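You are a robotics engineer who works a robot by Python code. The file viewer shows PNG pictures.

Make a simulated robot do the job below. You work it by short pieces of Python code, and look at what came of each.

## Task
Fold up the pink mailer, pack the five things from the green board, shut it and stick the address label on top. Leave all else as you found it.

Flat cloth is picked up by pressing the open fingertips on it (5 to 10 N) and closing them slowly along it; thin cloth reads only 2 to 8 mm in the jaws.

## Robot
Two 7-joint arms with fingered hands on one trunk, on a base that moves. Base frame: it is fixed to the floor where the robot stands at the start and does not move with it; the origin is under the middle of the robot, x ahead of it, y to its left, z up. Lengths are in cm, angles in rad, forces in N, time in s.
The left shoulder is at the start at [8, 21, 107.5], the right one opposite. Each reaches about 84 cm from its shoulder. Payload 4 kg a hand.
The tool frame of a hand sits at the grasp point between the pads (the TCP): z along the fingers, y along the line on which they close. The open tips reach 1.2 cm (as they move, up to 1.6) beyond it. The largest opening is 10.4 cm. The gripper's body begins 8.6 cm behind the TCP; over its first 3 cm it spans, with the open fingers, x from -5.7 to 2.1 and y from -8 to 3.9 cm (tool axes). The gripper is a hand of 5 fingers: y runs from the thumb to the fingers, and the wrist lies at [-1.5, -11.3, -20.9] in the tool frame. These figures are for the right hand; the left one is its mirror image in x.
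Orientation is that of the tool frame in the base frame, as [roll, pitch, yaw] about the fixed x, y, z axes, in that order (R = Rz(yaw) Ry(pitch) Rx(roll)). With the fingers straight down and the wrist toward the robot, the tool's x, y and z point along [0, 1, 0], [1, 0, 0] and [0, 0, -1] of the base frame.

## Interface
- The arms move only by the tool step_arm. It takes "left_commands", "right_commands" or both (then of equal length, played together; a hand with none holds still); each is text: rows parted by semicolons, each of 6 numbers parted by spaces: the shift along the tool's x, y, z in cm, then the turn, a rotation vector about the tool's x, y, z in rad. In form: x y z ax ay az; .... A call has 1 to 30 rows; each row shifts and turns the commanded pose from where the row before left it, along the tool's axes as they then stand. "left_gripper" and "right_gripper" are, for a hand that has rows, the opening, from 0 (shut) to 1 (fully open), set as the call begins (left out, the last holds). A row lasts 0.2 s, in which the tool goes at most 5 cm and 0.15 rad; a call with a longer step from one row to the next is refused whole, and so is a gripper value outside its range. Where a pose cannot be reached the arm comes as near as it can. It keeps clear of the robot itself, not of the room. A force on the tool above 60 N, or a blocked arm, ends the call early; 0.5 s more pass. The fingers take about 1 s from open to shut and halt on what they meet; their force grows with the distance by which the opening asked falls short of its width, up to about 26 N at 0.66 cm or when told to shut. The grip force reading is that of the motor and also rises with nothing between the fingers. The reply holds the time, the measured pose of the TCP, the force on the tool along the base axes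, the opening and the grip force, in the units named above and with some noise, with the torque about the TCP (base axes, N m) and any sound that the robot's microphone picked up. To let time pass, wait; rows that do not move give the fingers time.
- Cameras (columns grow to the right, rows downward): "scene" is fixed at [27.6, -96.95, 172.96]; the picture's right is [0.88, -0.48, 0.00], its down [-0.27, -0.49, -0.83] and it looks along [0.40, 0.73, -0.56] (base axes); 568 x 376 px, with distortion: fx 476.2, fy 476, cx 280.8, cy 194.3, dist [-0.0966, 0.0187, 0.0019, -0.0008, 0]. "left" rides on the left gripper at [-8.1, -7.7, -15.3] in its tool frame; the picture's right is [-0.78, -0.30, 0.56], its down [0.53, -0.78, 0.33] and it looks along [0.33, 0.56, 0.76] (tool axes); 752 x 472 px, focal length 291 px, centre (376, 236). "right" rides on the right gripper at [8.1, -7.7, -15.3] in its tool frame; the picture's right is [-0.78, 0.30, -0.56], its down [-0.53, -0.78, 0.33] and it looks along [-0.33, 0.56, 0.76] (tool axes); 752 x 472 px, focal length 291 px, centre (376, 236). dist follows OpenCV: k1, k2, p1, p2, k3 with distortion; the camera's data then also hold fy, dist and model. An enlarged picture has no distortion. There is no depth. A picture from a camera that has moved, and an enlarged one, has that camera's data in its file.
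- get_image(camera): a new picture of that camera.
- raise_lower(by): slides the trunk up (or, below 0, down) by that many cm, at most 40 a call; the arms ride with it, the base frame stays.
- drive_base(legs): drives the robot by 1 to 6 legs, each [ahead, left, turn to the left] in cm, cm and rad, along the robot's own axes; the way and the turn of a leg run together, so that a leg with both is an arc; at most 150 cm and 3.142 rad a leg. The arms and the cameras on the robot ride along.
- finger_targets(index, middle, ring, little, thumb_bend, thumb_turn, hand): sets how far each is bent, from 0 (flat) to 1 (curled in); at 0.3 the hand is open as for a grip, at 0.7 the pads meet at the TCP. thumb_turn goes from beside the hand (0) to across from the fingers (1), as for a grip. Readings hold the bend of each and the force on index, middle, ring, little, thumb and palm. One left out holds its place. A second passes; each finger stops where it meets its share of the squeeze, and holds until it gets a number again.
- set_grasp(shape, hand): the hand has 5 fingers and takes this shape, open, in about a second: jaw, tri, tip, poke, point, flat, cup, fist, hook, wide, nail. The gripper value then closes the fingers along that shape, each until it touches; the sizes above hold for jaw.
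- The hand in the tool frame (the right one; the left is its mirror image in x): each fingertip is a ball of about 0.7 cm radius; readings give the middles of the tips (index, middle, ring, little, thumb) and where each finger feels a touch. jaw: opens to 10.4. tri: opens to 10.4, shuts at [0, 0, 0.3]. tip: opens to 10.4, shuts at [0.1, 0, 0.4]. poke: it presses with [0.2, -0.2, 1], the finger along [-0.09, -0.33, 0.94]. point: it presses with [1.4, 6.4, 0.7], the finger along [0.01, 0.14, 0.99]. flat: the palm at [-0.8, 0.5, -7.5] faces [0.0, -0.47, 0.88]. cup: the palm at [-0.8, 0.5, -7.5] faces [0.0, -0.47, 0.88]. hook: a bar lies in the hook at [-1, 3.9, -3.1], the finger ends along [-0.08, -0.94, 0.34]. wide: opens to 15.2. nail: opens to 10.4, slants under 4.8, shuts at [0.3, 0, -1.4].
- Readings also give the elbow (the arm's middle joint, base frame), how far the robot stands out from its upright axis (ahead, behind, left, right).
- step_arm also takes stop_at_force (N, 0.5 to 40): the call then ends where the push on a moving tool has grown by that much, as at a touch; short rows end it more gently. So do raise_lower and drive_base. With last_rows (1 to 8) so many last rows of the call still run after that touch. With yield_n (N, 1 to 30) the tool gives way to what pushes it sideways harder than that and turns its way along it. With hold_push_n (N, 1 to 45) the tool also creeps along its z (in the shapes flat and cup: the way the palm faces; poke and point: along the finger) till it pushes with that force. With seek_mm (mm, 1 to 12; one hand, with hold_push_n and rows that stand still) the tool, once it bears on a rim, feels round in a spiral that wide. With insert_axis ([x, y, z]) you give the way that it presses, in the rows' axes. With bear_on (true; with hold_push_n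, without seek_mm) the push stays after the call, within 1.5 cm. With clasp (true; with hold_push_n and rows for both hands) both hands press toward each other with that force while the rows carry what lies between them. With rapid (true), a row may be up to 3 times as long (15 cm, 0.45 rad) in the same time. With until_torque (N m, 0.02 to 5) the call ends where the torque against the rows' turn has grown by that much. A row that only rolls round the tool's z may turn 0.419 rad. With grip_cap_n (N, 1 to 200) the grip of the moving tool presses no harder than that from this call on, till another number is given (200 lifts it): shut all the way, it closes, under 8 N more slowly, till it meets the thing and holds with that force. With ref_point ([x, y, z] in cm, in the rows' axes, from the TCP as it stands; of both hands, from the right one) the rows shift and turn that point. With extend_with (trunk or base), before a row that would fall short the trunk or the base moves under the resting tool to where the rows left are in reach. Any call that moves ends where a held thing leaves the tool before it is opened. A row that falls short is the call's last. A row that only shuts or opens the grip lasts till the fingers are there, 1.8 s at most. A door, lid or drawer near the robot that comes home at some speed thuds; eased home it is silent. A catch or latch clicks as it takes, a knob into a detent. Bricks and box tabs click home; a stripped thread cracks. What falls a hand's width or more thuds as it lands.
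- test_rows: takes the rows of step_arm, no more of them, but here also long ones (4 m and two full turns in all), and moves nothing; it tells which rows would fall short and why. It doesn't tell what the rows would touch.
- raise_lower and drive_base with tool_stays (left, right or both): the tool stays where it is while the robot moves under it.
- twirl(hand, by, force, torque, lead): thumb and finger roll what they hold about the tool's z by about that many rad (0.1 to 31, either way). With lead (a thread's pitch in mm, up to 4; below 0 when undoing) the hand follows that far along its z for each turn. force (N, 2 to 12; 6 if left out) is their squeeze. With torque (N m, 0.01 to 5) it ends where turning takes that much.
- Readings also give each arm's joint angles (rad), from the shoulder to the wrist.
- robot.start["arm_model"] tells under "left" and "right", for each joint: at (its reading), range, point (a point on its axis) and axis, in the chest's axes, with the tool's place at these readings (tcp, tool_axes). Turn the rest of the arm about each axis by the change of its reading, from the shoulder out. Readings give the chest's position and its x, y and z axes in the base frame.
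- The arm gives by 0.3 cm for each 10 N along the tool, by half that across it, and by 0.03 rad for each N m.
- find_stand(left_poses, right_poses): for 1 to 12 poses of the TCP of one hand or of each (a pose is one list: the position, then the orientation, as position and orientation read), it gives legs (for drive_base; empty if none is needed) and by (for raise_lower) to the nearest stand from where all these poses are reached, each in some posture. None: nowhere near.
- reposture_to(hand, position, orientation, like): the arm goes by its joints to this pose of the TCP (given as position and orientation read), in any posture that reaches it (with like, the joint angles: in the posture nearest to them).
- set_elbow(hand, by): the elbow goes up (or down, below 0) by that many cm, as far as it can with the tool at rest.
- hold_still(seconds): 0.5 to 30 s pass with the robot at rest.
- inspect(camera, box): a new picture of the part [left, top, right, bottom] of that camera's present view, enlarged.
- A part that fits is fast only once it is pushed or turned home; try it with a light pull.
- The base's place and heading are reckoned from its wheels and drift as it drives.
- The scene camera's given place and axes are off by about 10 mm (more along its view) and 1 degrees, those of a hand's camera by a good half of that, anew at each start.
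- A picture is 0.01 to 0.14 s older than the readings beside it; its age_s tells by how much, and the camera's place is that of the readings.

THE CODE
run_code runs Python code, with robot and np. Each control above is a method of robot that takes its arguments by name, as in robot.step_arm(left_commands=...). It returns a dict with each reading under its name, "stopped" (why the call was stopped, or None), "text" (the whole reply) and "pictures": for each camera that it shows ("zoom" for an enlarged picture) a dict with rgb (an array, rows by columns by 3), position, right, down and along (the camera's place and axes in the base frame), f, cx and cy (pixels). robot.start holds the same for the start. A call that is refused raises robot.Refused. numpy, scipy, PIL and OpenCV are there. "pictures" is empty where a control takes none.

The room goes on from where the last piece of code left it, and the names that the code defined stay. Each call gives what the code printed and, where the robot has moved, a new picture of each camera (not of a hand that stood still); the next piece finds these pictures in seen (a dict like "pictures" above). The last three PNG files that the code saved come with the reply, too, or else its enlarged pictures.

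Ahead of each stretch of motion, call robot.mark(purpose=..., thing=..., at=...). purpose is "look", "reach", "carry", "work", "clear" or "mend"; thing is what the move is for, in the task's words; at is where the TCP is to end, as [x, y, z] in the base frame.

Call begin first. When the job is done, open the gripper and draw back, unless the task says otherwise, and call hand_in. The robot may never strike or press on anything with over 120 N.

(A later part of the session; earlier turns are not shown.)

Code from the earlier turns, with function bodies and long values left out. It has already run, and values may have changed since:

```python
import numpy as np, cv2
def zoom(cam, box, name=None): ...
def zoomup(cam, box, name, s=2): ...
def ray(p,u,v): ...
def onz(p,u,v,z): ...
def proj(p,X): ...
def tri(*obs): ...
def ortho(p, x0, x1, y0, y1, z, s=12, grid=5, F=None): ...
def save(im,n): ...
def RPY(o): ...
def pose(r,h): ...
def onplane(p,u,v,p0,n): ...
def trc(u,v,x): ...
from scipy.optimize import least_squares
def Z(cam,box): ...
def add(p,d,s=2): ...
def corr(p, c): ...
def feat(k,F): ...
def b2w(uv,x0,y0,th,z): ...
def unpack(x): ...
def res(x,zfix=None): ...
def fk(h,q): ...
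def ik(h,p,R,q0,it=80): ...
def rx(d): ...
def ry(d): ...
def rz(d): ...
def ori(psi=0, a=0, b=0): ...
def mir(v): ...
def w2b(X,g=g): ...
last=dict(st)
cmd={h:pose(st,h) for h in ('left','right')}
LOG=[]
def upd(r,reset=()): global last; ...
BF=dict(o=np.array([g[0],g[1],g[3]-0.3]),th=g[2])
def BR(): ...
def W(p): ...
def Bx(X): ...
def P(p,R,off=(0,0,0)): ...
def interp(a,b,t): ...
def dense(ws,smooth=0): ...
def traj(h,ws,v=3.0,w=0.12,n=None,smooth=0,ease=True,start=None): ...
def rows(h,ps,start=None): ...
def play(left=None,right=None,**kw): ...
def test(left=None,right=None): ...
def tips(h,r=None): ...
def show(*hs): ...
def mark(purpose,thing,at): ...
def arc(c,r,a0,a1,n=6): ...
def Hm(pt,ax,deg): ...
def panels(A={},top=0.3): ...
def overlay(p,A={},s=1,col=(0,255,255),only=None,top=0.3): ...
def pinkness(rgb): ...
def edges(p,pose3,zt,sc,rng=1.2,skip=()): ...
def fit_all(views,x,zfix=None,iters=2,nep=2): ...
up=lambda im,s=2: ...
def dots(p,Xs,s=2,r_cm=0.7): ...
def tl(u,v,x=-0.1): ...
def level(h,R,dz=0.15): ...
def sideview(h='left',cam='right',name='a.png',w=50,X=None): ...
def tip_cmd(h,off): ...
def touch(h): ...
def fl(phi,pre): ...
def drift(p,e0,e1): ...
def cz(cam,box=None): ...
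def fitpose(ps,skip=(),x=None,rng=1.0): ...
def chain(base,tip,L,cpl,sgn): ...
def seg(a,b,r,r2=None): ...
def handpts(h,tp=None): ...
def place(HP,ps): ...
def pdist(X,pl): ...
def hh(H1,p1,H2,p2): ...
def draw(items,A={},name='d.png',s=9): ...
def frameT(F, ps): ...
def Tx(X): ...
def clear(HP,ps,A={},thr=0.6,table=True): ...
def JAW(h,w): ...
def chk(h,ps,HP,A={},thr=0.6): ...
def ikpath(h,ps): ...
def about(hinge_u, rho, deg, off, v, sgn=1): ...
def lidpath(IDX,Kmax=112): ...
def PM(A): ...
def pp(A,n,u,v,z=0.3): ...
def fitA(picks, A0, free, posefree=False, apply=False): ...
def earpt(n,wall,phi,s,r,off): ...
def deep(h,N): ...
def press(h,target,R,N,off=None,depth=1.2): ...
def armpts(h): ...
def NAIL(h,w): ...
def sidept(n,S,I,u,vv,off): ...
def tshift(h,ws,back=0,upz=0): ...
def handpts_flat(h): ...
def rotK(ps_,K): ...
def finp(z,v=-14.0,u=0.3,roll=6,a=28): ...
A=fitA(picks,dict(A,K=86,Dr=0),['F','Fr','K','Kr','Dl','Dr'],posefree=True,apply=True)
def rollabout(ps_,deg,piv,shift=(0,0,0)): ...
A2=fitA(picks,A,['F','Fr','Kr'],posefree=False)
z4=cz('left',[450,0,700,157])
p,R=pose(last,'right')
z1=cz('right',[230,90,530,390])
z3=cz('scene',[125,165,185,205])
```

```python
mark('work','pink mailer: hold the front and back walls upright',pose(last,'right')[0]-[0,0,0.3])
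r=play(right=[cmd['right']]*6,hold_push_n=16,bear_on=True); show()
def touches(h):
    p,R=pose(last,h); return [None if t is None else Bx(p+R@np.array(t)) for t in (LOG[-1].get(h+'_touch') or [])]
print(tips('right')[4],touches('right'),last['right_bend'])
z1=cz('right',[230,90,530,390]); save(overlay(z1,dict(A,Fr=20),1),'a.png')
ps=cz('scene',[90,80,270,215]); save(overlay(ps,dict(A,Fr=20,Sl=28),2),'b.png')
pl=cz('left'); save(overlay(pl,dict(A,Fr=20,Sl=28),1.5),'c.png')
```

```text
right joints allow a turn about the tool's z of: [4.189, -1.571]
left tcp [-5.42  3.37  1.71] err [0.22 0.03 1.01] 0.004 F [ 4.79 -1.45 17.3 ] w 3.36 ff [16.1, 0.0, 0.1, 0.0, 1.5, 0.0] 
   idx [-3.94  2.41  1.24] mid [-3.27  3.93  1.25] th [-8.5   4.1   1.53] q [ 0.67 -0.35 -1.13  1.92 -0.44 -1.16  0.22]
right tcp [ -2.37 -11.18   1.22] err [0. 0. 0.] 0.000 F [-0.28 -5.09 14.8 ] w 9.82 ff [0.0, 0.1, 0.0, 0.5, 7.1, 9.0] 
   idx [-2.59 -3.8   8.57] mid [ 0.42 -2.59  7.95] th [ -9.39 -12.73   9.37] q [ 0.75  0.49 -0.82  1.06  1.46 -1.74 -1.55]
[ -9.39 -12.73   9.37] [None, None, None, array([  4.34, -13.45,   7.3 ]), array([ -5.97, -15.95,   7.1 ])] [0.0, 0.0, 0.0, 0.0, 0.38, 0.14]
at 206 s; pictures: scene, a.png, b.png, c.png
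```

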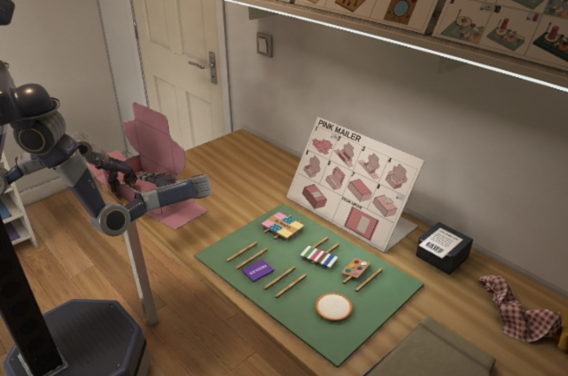

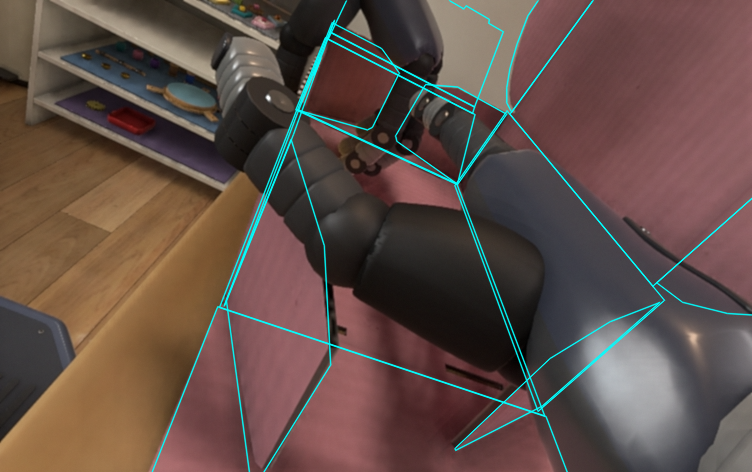

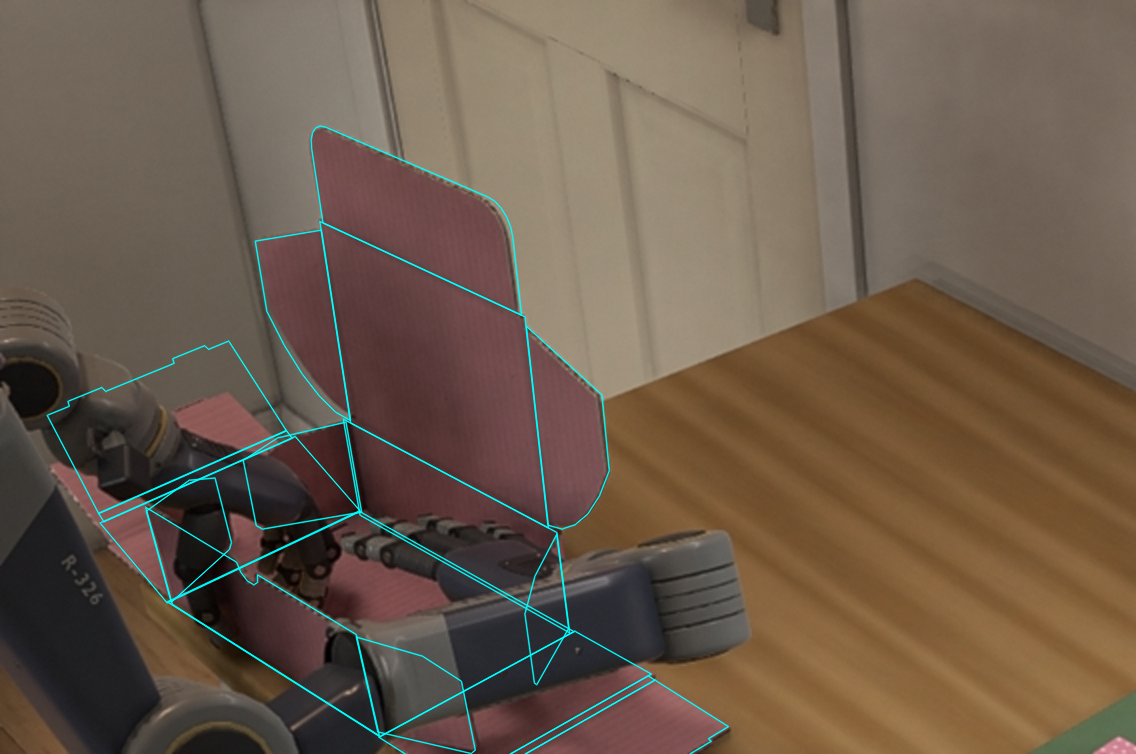

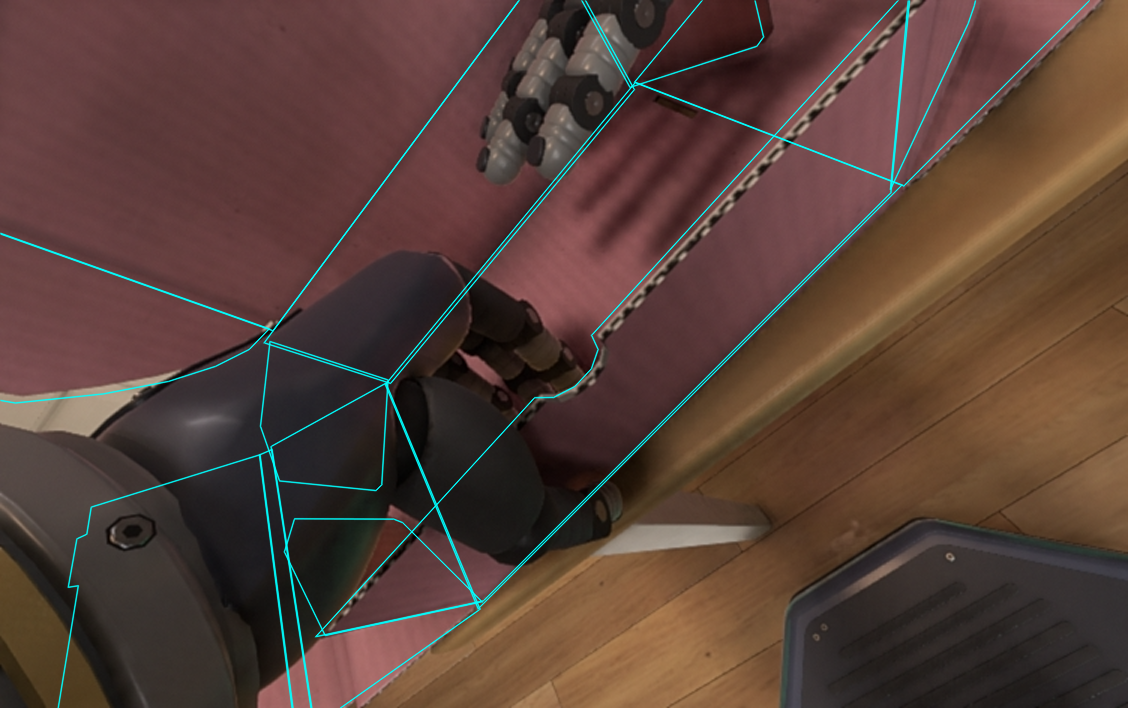

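```python
A['Fr']=20
zs=cz('scene',[85,130,155,176]); 
A3=fitA([(ps,2,'Il',7.04,27.59,228,393),(ps,2,'Il',-7.04,27.59,50,465)],A,['Sl','Il'])
save(overlay(zs,A3,2),'a.png')
print(last['left_joint angles'],last['left_elbow'],Bx(last['left_elbow']),Bx(last['chest position']))
for k,v in robot.start['arm_model']['left'].items(): print(k,v)
```

```text
{'Sl': -2.2, 'Il': 46.8} [0. 0. 0.] res cm [0.11 0.12]
[0.667, -0.354, -1.131, 1.916, -0.44, -1.157, 0.22] [8.47, 59.42, 94.05] [-41.05  20.9   16.07] [-40.81   5.33  43.55]
at [1.3172, 1.08821, -0.46775, 1.83818, 1.10444, -2.01289, -0.0576]
range [[-1.8675, 1.8675], [-1.15192, 2.16421], [-2.56563, 2.56563], [0.03491, 2.56563], [-2.86234, 2.86234], [-2.00713, 2.00713], [-3.00197, 3.00197]]
point [[7.79, 20.78, 7.06], [7.8, 20.79, 0.06], [9.81, 28.52, -4.09], [13.41, 45.97, -15.38], [17.12, 44.64, -6.4], [26.52, 45.64, 11.68], [30.75, 45.66, 6.1]]
axis [[-0.0019, -0.002, 1.0], [0.968, -0.2508, 0.0013], [-0.223, -0.8584, 0.462], [0.8123, -0.4257, -0.3987], [-0.4609, -0.0494, -0.8861], [0.0459, -0.9984, 0.0318], [-0.6039, -0.0023, 0.797]]
slides [False, False, False, False, False, False, False]
tcp [37.93, 44.21, -9.22]
tool_axes [[-0.0001, 1.0, 0.0029], [1.0, 0.0, 0.0027], [0.0027, 0.0029, -1.0]]
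at 206 s; pictures: a.png
```

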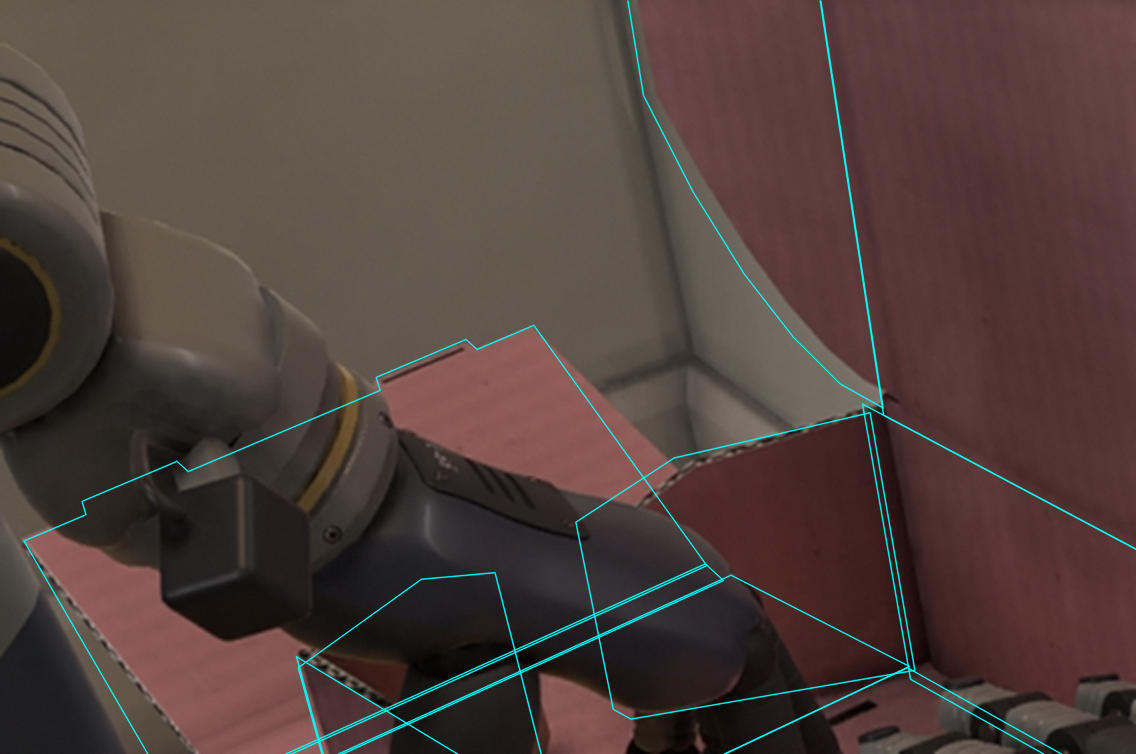

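```python
def rs(x):
    Aa=dict(A,Sl=x[0],Il=x[1]); r=[]
    for (u,v,px,py) in ((7.04,27.59,534,325),(-7.04,27.59,24,541),(7.04+0.38*(27.59-x[2])/7.39,x[2],672,458),(-7.04-0.38*(27.59-x[3])/7.39,x[3],195,752)):
        r+=list((proj(zs,W(pp(Aa,'Il',u,v,0.25)))[0]+.5)*2-.5-[px,py])
    return np.array(r)
so=least_squares(rs,[20,10,22,21]); print(so.x,so.fun)
A.update(Sl=so.x[0],Il=so.x[1]); save(overlay(zs,A,2),'a.png')
```

```text
[20.02 -6.92 20.97 18.44] [-30.69   3.92 -28.56   2.26   1.21  -1.61   2.81  -2.76]
at 206 s; pictures: a.png
```

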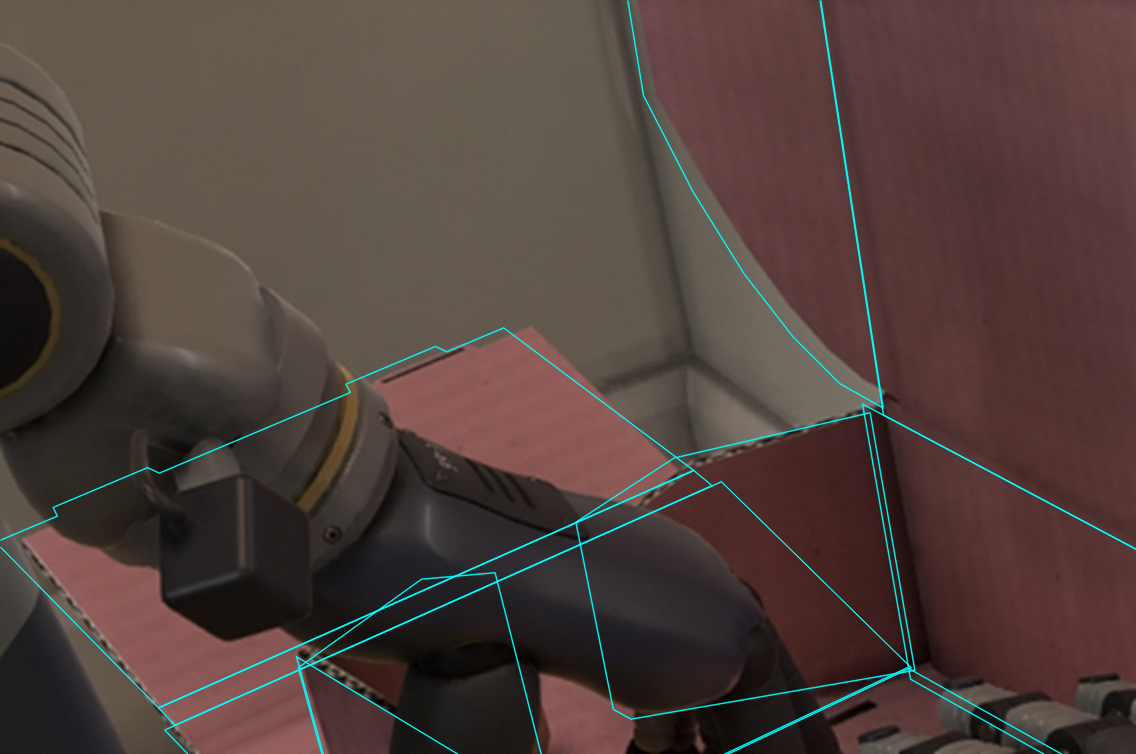

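```python
A.update(Sl=7,Il=25)
print(cmd['left'][0],Bx(cmd['left'][0]))
R_now=BR().T@cmd['left'][1]
HL=handpts('left',JAW('left',4.4))
FT=lambda w:np.array([0.25,w/2+0.72,0.4])
u0=-0.9
def LF(v,z,tilt,w,u=None,psi=-90): return P([u0 if u is None else u,v,z],ori(psi,tilt),FT(w))
w1=[P([-5.7,3.4,2.6],R_now),P([-5.9,3.6,9.0],R_now),P([-5.0,7.5,12.0],ori(-35,0)),P([-2.5,16,11.0],ori(-70,-3)),LF(17.3,6.0,-3,4.4),LF(15.6,4.9,-3,4.4)]
t1=traj('left',w1,v=2.6,w=0.13,smooth=1.5)
t2=traj('left',[LF(12.9,4.9,-3,4.4)],v=0.9,start=t1[-1],ease=False)
print(len(t1),len(t2)); chk('left',t1+t2,HL,A,0.6); ikpath('left',t1+t2); test(left=t1+t2)
HR=handpts_flat('right'); print([hh(HL,p,HR,pose(last,'right'))[0] for p in t1[::2]])
chk('left',t2[-1:],HL,dict(A,Fl=92,Kl=92,Sl=28),0.6)
draw([(HL,t2[-1]),(HL,t1[-1])],dict(A,Fl=92,Kl=92,Sl=28))
```

```text
[47.68 54.45 78.68] [-5.65  3.35  0.7 ]
15 4
0 {'B-midtip': 0.6, 'F-th': -0.6, 'F-thtip': -0.1}
1 {'F-th': -0.1, 'F-thtip': -0.1}
2 {'F-thtip': -0.0}
13 {'Fl-idx': 0.5, 'Fl-idxtip': 0.5, 'Kl-ring': 0.2, 'Kl-ringtip': 0.2}
14 {'Fl-midtip': 0.2, 'Fl-idx': -0.5, 'Fl-idxtip': -0.5, 'Fl-mid': 0.2, 'Kl-littip': 0.2, 'Kl-ring': -0.4, 'Kl-lit': 0.4, 'Kl-ringtip': -0.8}
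15 {'Fl-midtip': 0.2, 'Fl-idx': -0.7, 'Fl-idxtip': -0.6, 'Fl-mid': 0.4, 'Kl-littip': -0.3, 'Kl-ring': 0.2, 'Kl-lit': 0.1, 'Kl-ringtip': -0.8}
16 {'Fl-midtip': 0.3, 'Fl-idx': -0.0, 'Fl-idxtip': -0.7, 'Kl-littip': -0.8, 'Kl-lit': 0.1, 'Kl-ringtip': -0.3}
17 {'Fl-midtip': 0.5, 'Fl-idx': 0.6, 'Fl-idxtip': -0.4, 'Kl-littip': -0.2, 'Kl-lit': 0.5, 'Kl-ringtip': 0.3}
18 {'Fl-idxtip': 0.2, 'Kl-littip': 0.4}
left 0.6 0.6 0.5 0.4 0.4 0.3 0.3 0.4 0.3 0.3 0.3 0.4 0.6 0.6 0.6 0.6 0.6 0.7 0.7 [ 1.18  0.86 -1.67  1.75  1.33 -1.24 -0.95]
left_commands every row is in reach
left fingertips at the last pose, as now bent (base frame): [[47.8, 65.8, 82.9], [49.5, 66.2, 82.9], [50.8, 67.5, 83.3], [52.4, 67.7, 84.4], [46.7, 70.6, 83.3]]
[2.9, 3.4, 5.9, 8.5, 10.9, 13.6, 15.4, 14.3]
0 {'Fl-midtip': -0.3, 'Fl-idx': -0.5, 'Fl-idxtip': -0.5, 'Fl-mid': -0.3, 'Kl-ring': -0.7, 'Kl-lit': 0.1, 'Kl-littip': 0.0, 'Kl-midtip': -0.1, 'Kl-ringtip': -0.7, 'Kl-mid': -0.1, 'Rl-thtip': 0.2, 'Il-thtip': 0.0}
at 206 s; pictures: scene, d.png
```

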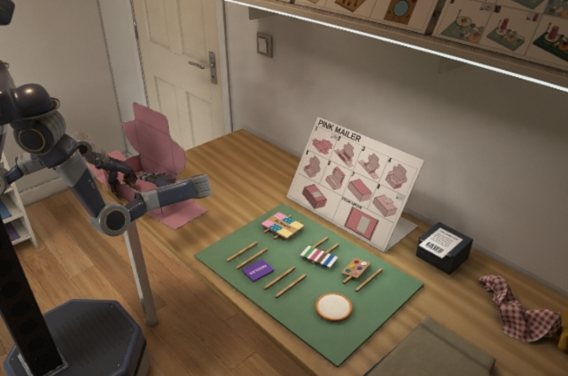

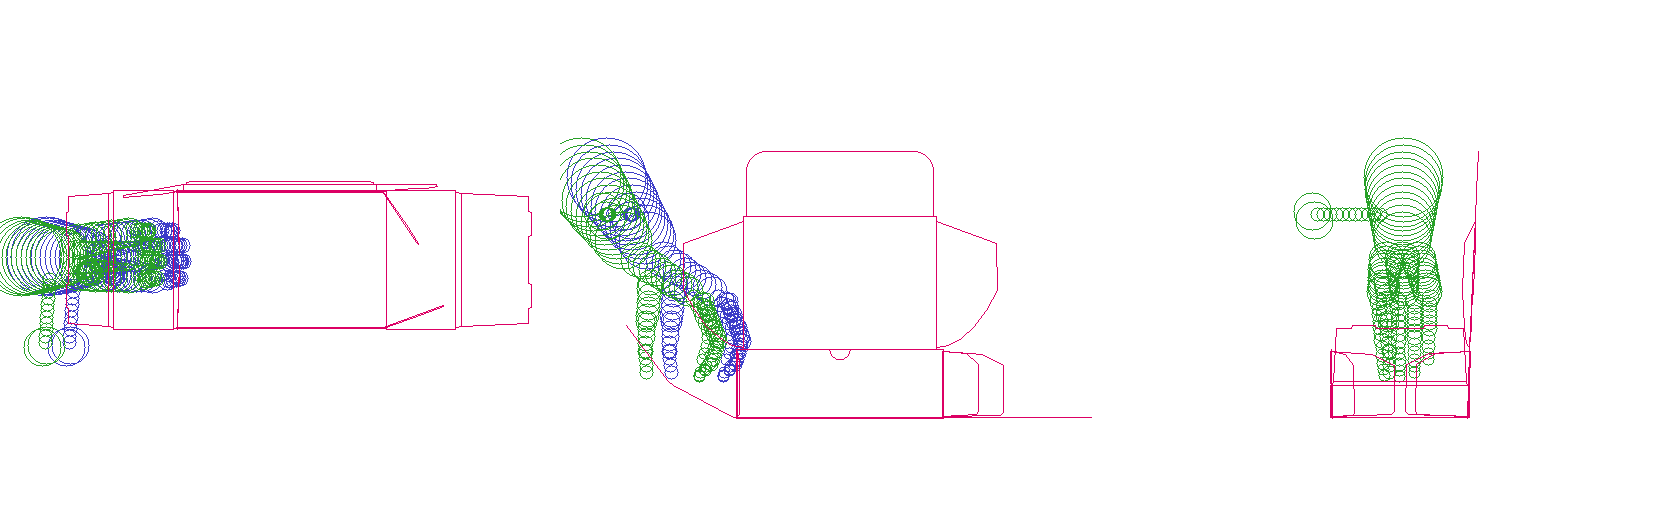

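```python
w1=[P([-5.75,3.4,2.6],R_now),P([-6.0,3.7,9.0],R_now),P([-5.0,7.5,12.0],ori(-35,0)),P([-2.5,17,11.0],ori(-70,0)),LF(18.2,6.6,2,4.4),LF(17.6,4.9,2,4.4)]
t1=traj('left',w1,v=2.4,w=0.13,smooth=1.5); chk('left',t1,HL,A,0.5)
mark('reach','pink mailer: left ears',t1[-1][0])
r=play(left=t1); show(); print(touches('right'))
ps=cz('scene',[90,80,270,215]); save(overlay(ps,A,2),'a.png')
pl=cz('left'); save(overlay(pl,A,1.5),'b.png')
pr=cz('right'); save(overlay(pr,A,1.5),'c.png')
```

```text
0 {'B-midtip': 0.4, 'B-idxtip': 0.5, 'F-th': -0.6, 'F-thtip': -0.1}
1 {'F-th': -0.1, 'F-thtip': -0.0}
2 {'F-th': 0.4, 'F-thtip': 0.0}
3 {'F-thtip': 0.3}
15 {'Il-thtip': 0.2}
left joints allow a turn about the tool's z of: [2.618, -3.316]
left tcp [-1.18 20.56  5.16] err [-0.03  0.03 -0.04] 0.027 F [-0.5   0.39 -0.6 ] w 4.44 ff [0.1, 0.0, 0.0, 0.0, 0.0, 0.0] 
   idx [-1.83 17.62  4.78] mid [-0.11 17.72  4.72] th [-1.22 23.64  4.84] q [ 1.2   0.41 -1.12  1.69  1.06 -1.75 -1.3 ]
right tcp [ -2.29 -11.04   1.22] err [0.08 0.14 0.  ] 0.009 F [-2.65 -4.58 16.2 ] w 9.79 ff [0.0, 0.0, 0.0, 0.8, 5.4, 10.0] 
   idx [-2.49 -3.64  8.55] mid [ 0.53 -2.45  7.95] th [ -9.36 -12.52   9.34] q [ 0.75  0.48 -0.82  1.07  1.46 -1.73 -1.56]
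[None, None, None, array([  4.46, -13.46,   7.38]), array([ -6.06, -15.84,   7.14])]
at 210 s; pictures: scene, left, a.png, b.png, c.png
```

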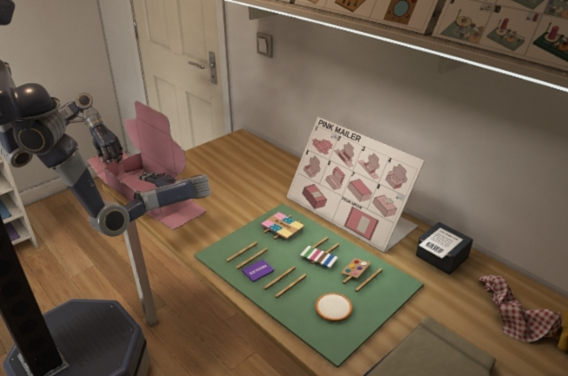

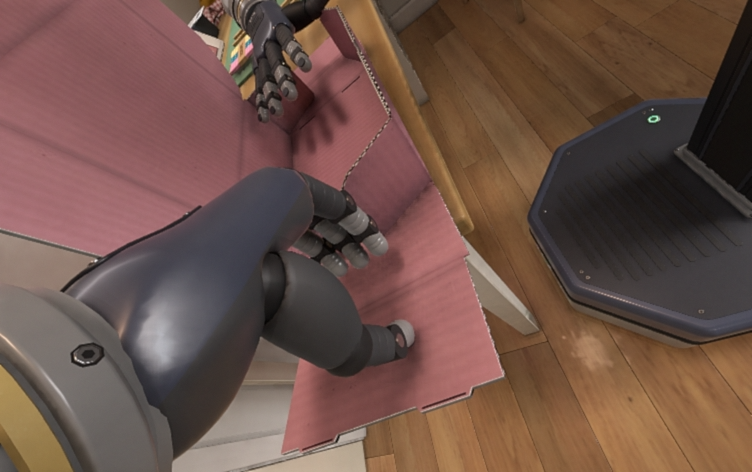

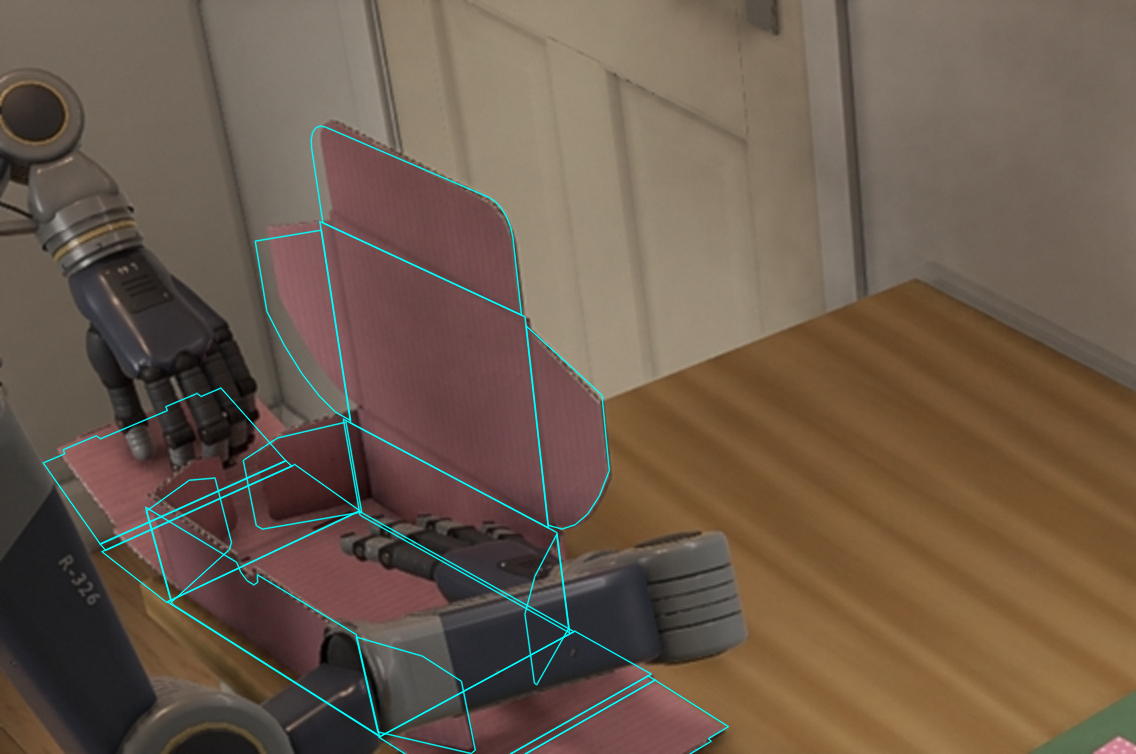

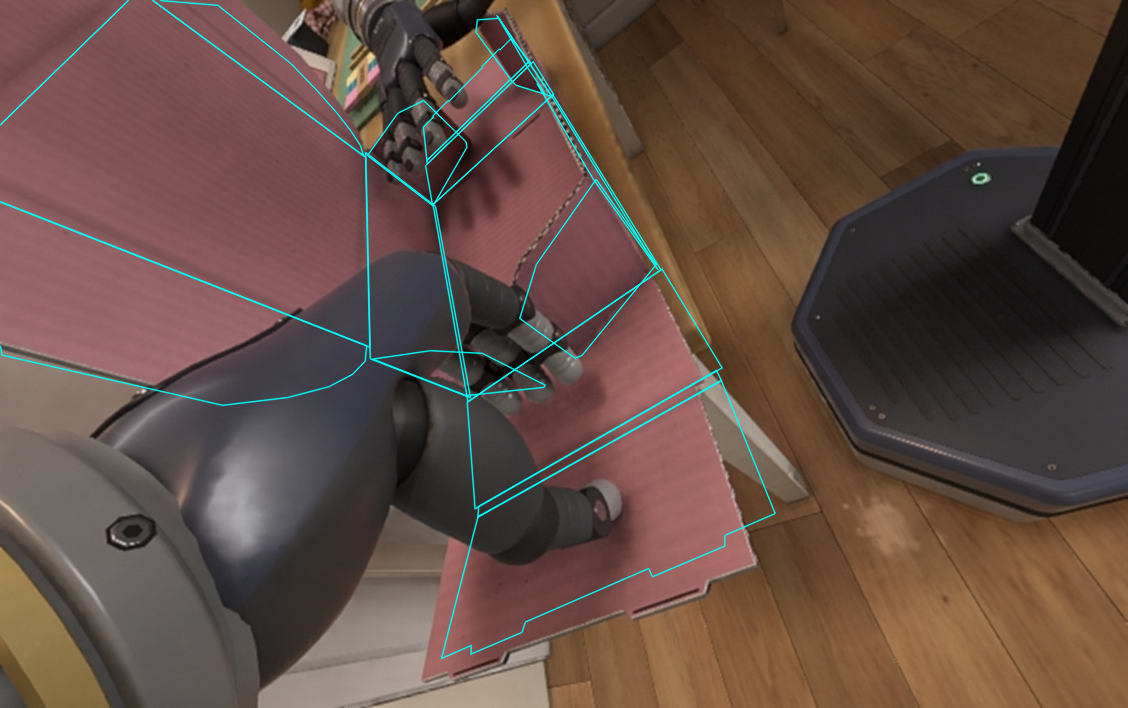

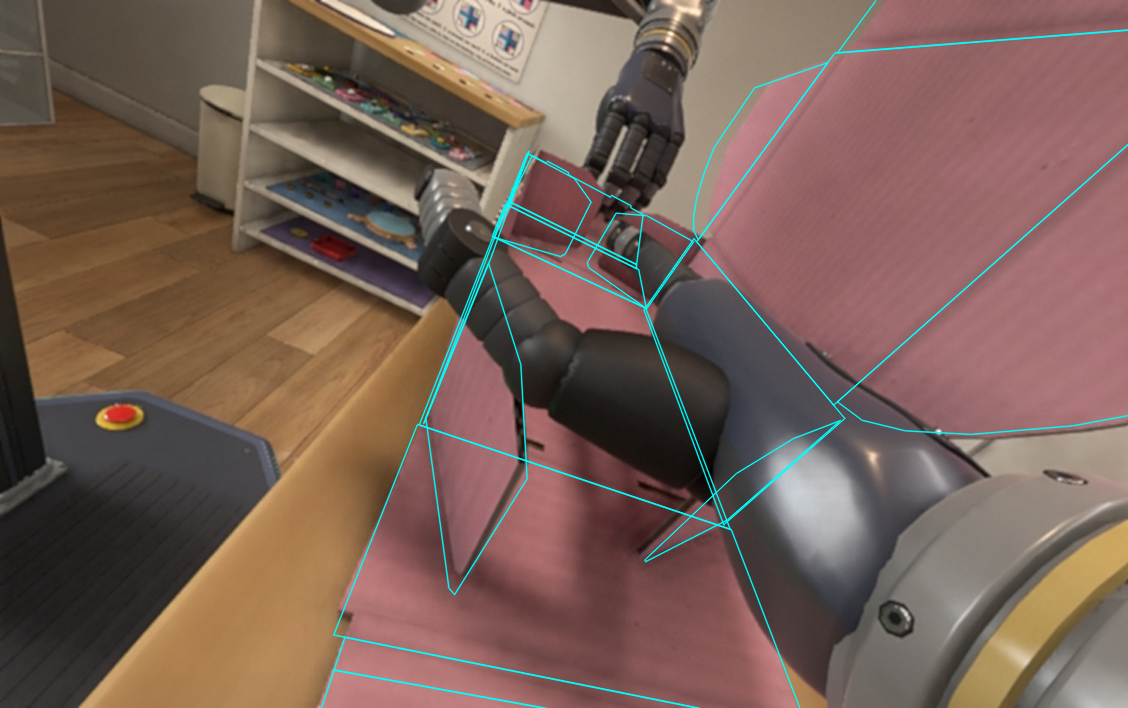

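```python
picks=[(pl,1.5,'Fl',-15.08,11.55,585,175),(pl,1.5,'Il',-7.04,27.59,755,567),(pl,1.5,'Il',7.04,27.59,424,680),(pl,1.5,'Sl',-7.72,19.5,703,380),(pl,1.5,'Sl',-7.72,11.85,649,272),(pl,1.5,'Fl',-14.74,16.18,518,262),
(ps,2,'Il',-7.04,27.59,58,451),(ps,2,'Dl',27.11,17.44,268,229),(ps,2,'L',30.16,10.7,333,213),(ps,2,'Fl',-15.08,11.55,152,496),(ps,2,'Kl',15.08,11.55,357,411),(ps,2,'Ir',7.04,-27.59,724,725),(ps,2,'Dr',27.11,-17.44,604,398),(ps,2,'Kl',8.1,18.6,272,516),
(pr,1.5,'Sr',-7.72,-19.5,338,610),(pr,1.5,'Fl',-15.08,11.55,539,151),(pr,1.5,'Kl',15.08,11.55,704,241)]
A=fitA(picks,A,['F','Fl','K','Kl','Sl','Il','Dl'],posefree=True,apply=True)
save(overlay(ps,A,2),'a.png');save(overlay(pl,A,1.5),'b.png'); show('left')
```

```text
{'F': 87.3, 'Fl': 81.8, 'K': 88.2, 'Kl': 57.8, 'Sl': 12.5, 'Il': 11.1, 'Dl': 8.8} [ 0.56  0.22 -1.67] res cm [0.85 0.27 0.04 0.22 0.66 0.17 0.33 0.41 0.2  0.57 0.37 0.22 0.28 0.33 0.16 0.54 0.46]
left tcp [-2.33 20.28  5.16] err [-0.03  0.03 -0.04] 0.027 F [-0.51  0.37 -0.6 ] w 4.44 ff [0.1, 0.0, 0.0, 0.0, 0.0, 0.0] 
   idx [-2.9  17.32  4.78] mid [-1.17 17.47  4.72] th [-2.46 23.35  4.84] q [ 1.2   0.41 -1.12  1.69  1.06 -1.75 -1.3 ]
at 210 s; pictures: a.png, b.png
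```

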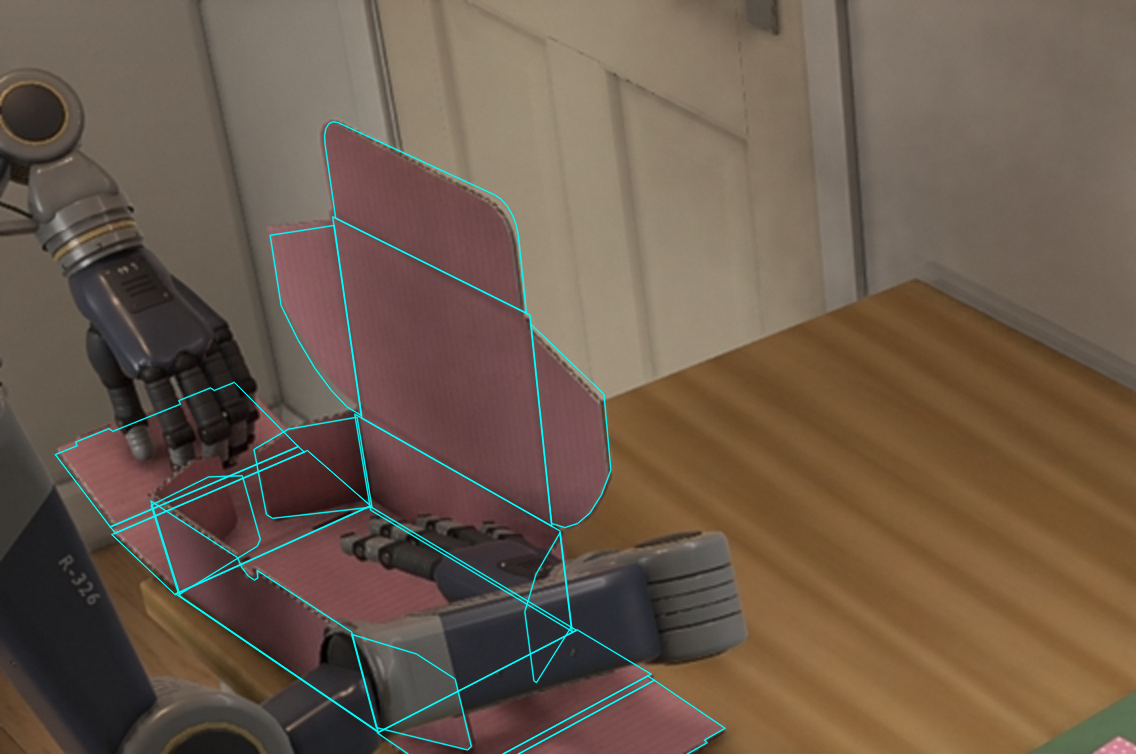

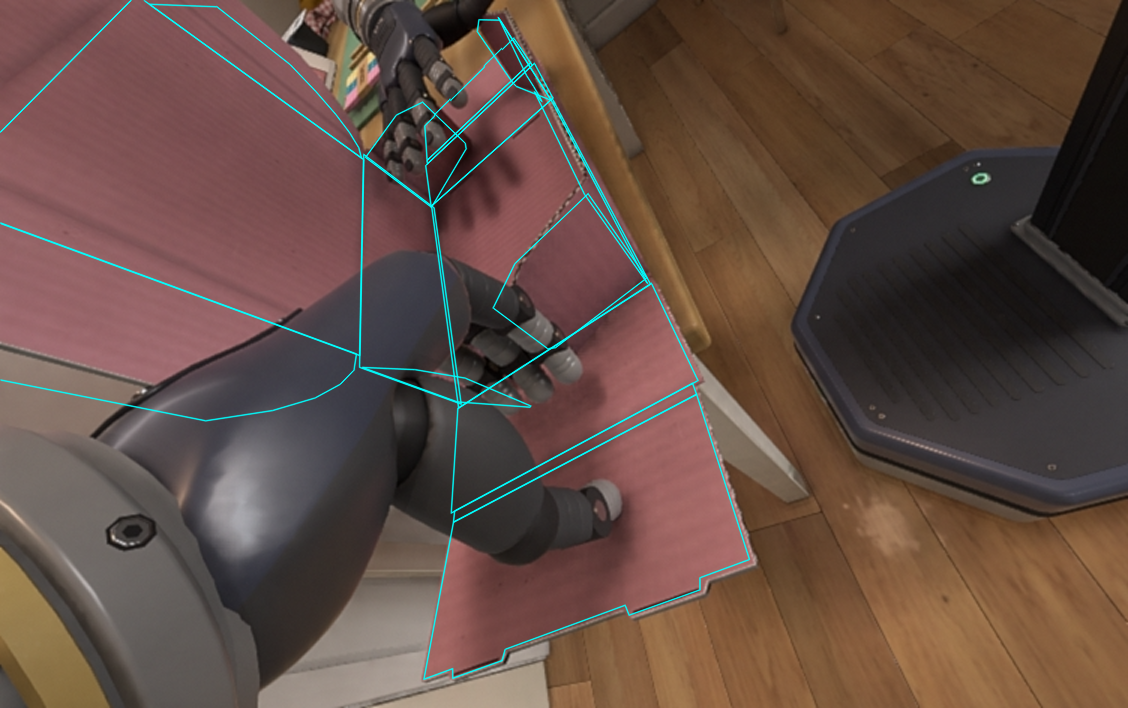

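```python
BF['roll']=0.0; BF['pitch']=0.0; ZT=77.98
def BR(): return rz(np.degrees(BF['th']))@rx(BF['roll'])@ry(BF['pitch'])
def fitB(picks,A0,free,dof=('x','y','th'),apply=True):
    B0={k:(v.copy() if hasattr(v,'copy') else v) for k,v in BF.items()}
    def un(x):
        A=dict(A0); A.update(zip(free,x[:len(free)])); d=dict(zip(dof,x[len(free):]))
        BF['th']=B0['th']+np.radians(d.get('th',0)); BF['roll']=B0['roll']+d.get('roll',0); BF['pitch']=B0['pitch']+d.get('pitch',0)
        o=B0['o']+rz(np.degrees(B0['th']))@[d.get('x',0),d.get('y',0),0]
        o[2]=B0['o'][2]+d['z'] if 'z' in d else ZT+11.85*abs(np.sin(np.radians(BF['roll'])))+7.65*abs(np.sin(np.radians(BF['pitch']))); BF['o']=o
        return A,d
    def rs(x):
        A,d=un(x); r=[]
        for p,s,n,u,v,px,py in picks:
            X=W(pp(A,n,u,v,0.15)); dist=(X-p['position'])@p['along']
            r+=list((proj(p,X)[0]-[(px+.5)/s-.5,(py+.5)/s-.5])*dist/p['f'])
        return np.r_[r,0.002*(x[:len(free)]-[A0.get(k,0) for k in free]),0.02*x[len(free):]]
    so=least_squares(rs,np.r_[[A0.get(k,0) for k in free],[0.3 if k=='roll' else 0 for k in dof]]); A,d=un(so.x)
    print({k:round(float(A[k]),1) for k in free},{k:round(float(v),2) for k,v in d.items()},'res',np.linalg.norm(so.fun[:2*len(picks)].reshape(-1,2),axis=1))
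    if not apply: BF.update(B0)
    return A
pk=[q for q in picks if q[2] not in('Sr','Ir')]
A=fitB(pk,A,['F','Fl','K','Kl','Sl','Il','Dl'],('x','y','th','roll'))
save(overlay(ps,A,2),'a.png');save(overlay(pl,A,1.5),'b.png'); show('left')
```

```text
{'F': 87.3, 'Fl': 67.3, 'K': 89.3, 'Kl': 67.0, 'Sl': 7.4, 'Il': 14.4, 'Dl': 10.0} {'x': -0.09, 'y': -0.14, 'th': -0.24, 'roll': 1.49} res [0.34 0.24 0.06 0.24 0.3  0.17 0.31 0.04 0.01 0.23 0.08 0.25 0.3  0.28 0.18]
left tcp [-2.33 20.53  4.32] err [-0.03  0.03 -0.04] 0.027 F [-0.51  0.35 -0.61] w 4.44 ff [0.1, 0.0, 0.0, 0.0, 0.0, 0.0] 
   idx [-2.88 17.57  4.01] mid [-1.16 17.72  3.95] th [-2.47 23.6   3.91] q [ 1.2   0.41 -1.12  1.69  1.06 -1.75 -1.3 ]
at 210 s; pictures: a.png, b.png
```

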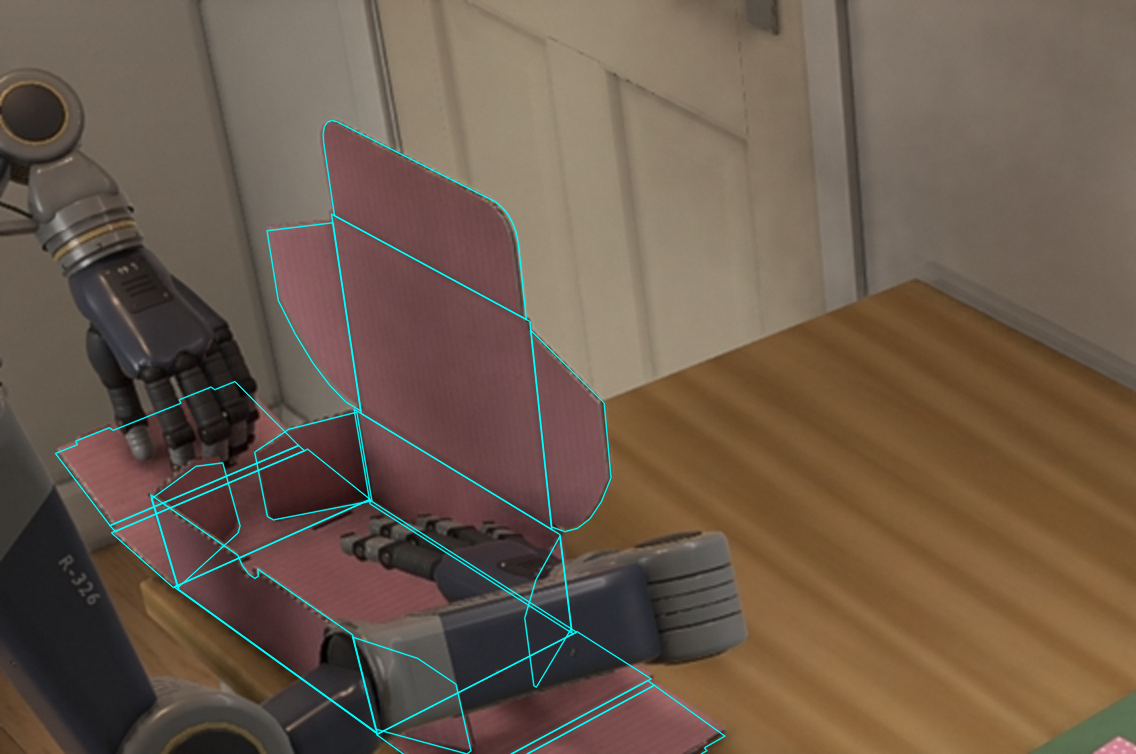

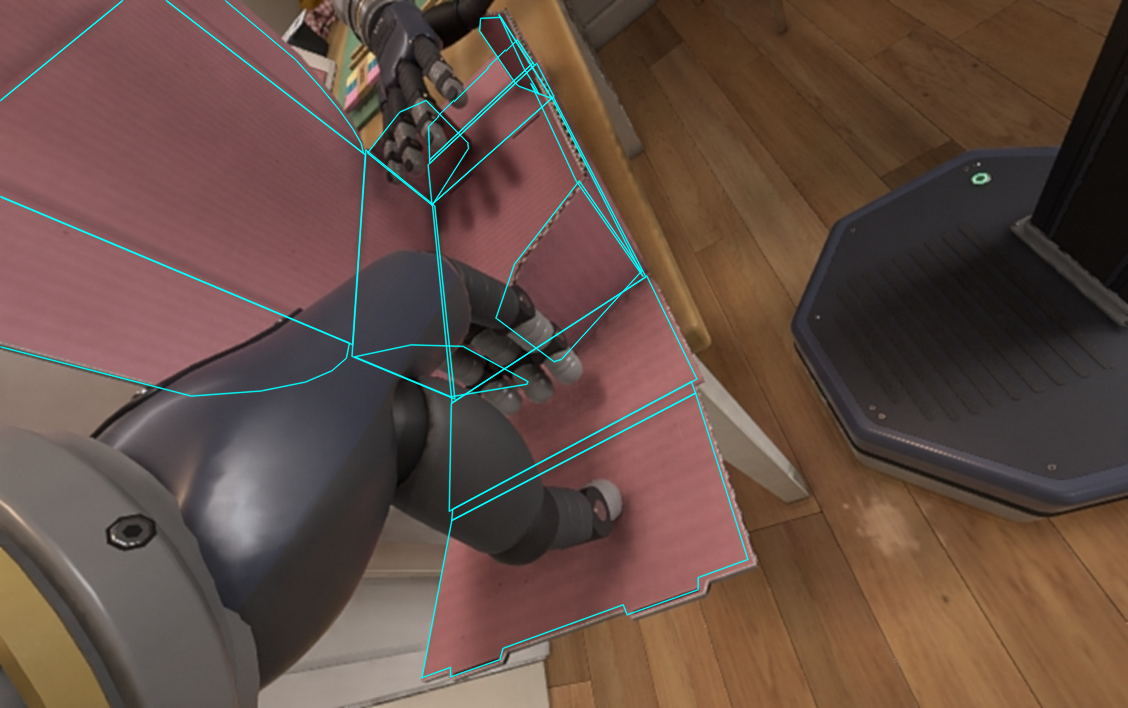

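```python
t2=traj('left',[LF(16.4,4.8,2,4.4,u=-1.2),LF(13.4,5.0,0,4.4,u=-1.0)],v=0.9,smooth=0.5); print(len(t2))
mark('work','pink mailer: left ears in',t2[-1][0])
r=play(left=t2); show()
ps=cz('scene',[90,80,270,215]); save(overlay(ps,dict(A,Fl=95,Kl=95,Sl=28),2),'a.png')
pl=cz('left'); save(overlay(pl,dict(A,Fl=95,Kl=95,Sl=28),1.5),'b.png')
```

```text
7
left joints allow a turn about the tool's z of: [2.618, -3.316]
left tcp [-1.2  16.31  5.26] err [ 0.05 -0.01 -0.14] 0.027 F [0.4  0.61 0.08] w 4.55 ff [0.3, 0.7, 0.5, 0.0, 0.0, 0.1] 
   idx [-1.85 13.39  4.79] mid [-0.12 13.49  4.73] th [-1.26 19.4   5.03] q [ 1.01  0.46 -1.13  1.7   1.04 -1.68 -1.15]
right tcp [ -2.46 -11.27   1.14] err [-0.    0.05 -0.07] 0.011 F [-3.92 -4.4  17.52] w 9.79 ff [0.0, 0.0, 0.1, 1.0, 5.9, 10.8] 
   idx [-2.92 -3.69  8.27] mid [ 0.06 -2.43  7.64] th [ -9.57 -12.68   9.37] q [ 0.76  0.48 -0.82  1.07  1.45 -1.73 -1.56]
at 212 s; pictures: scene, left, a.png, b.png
```

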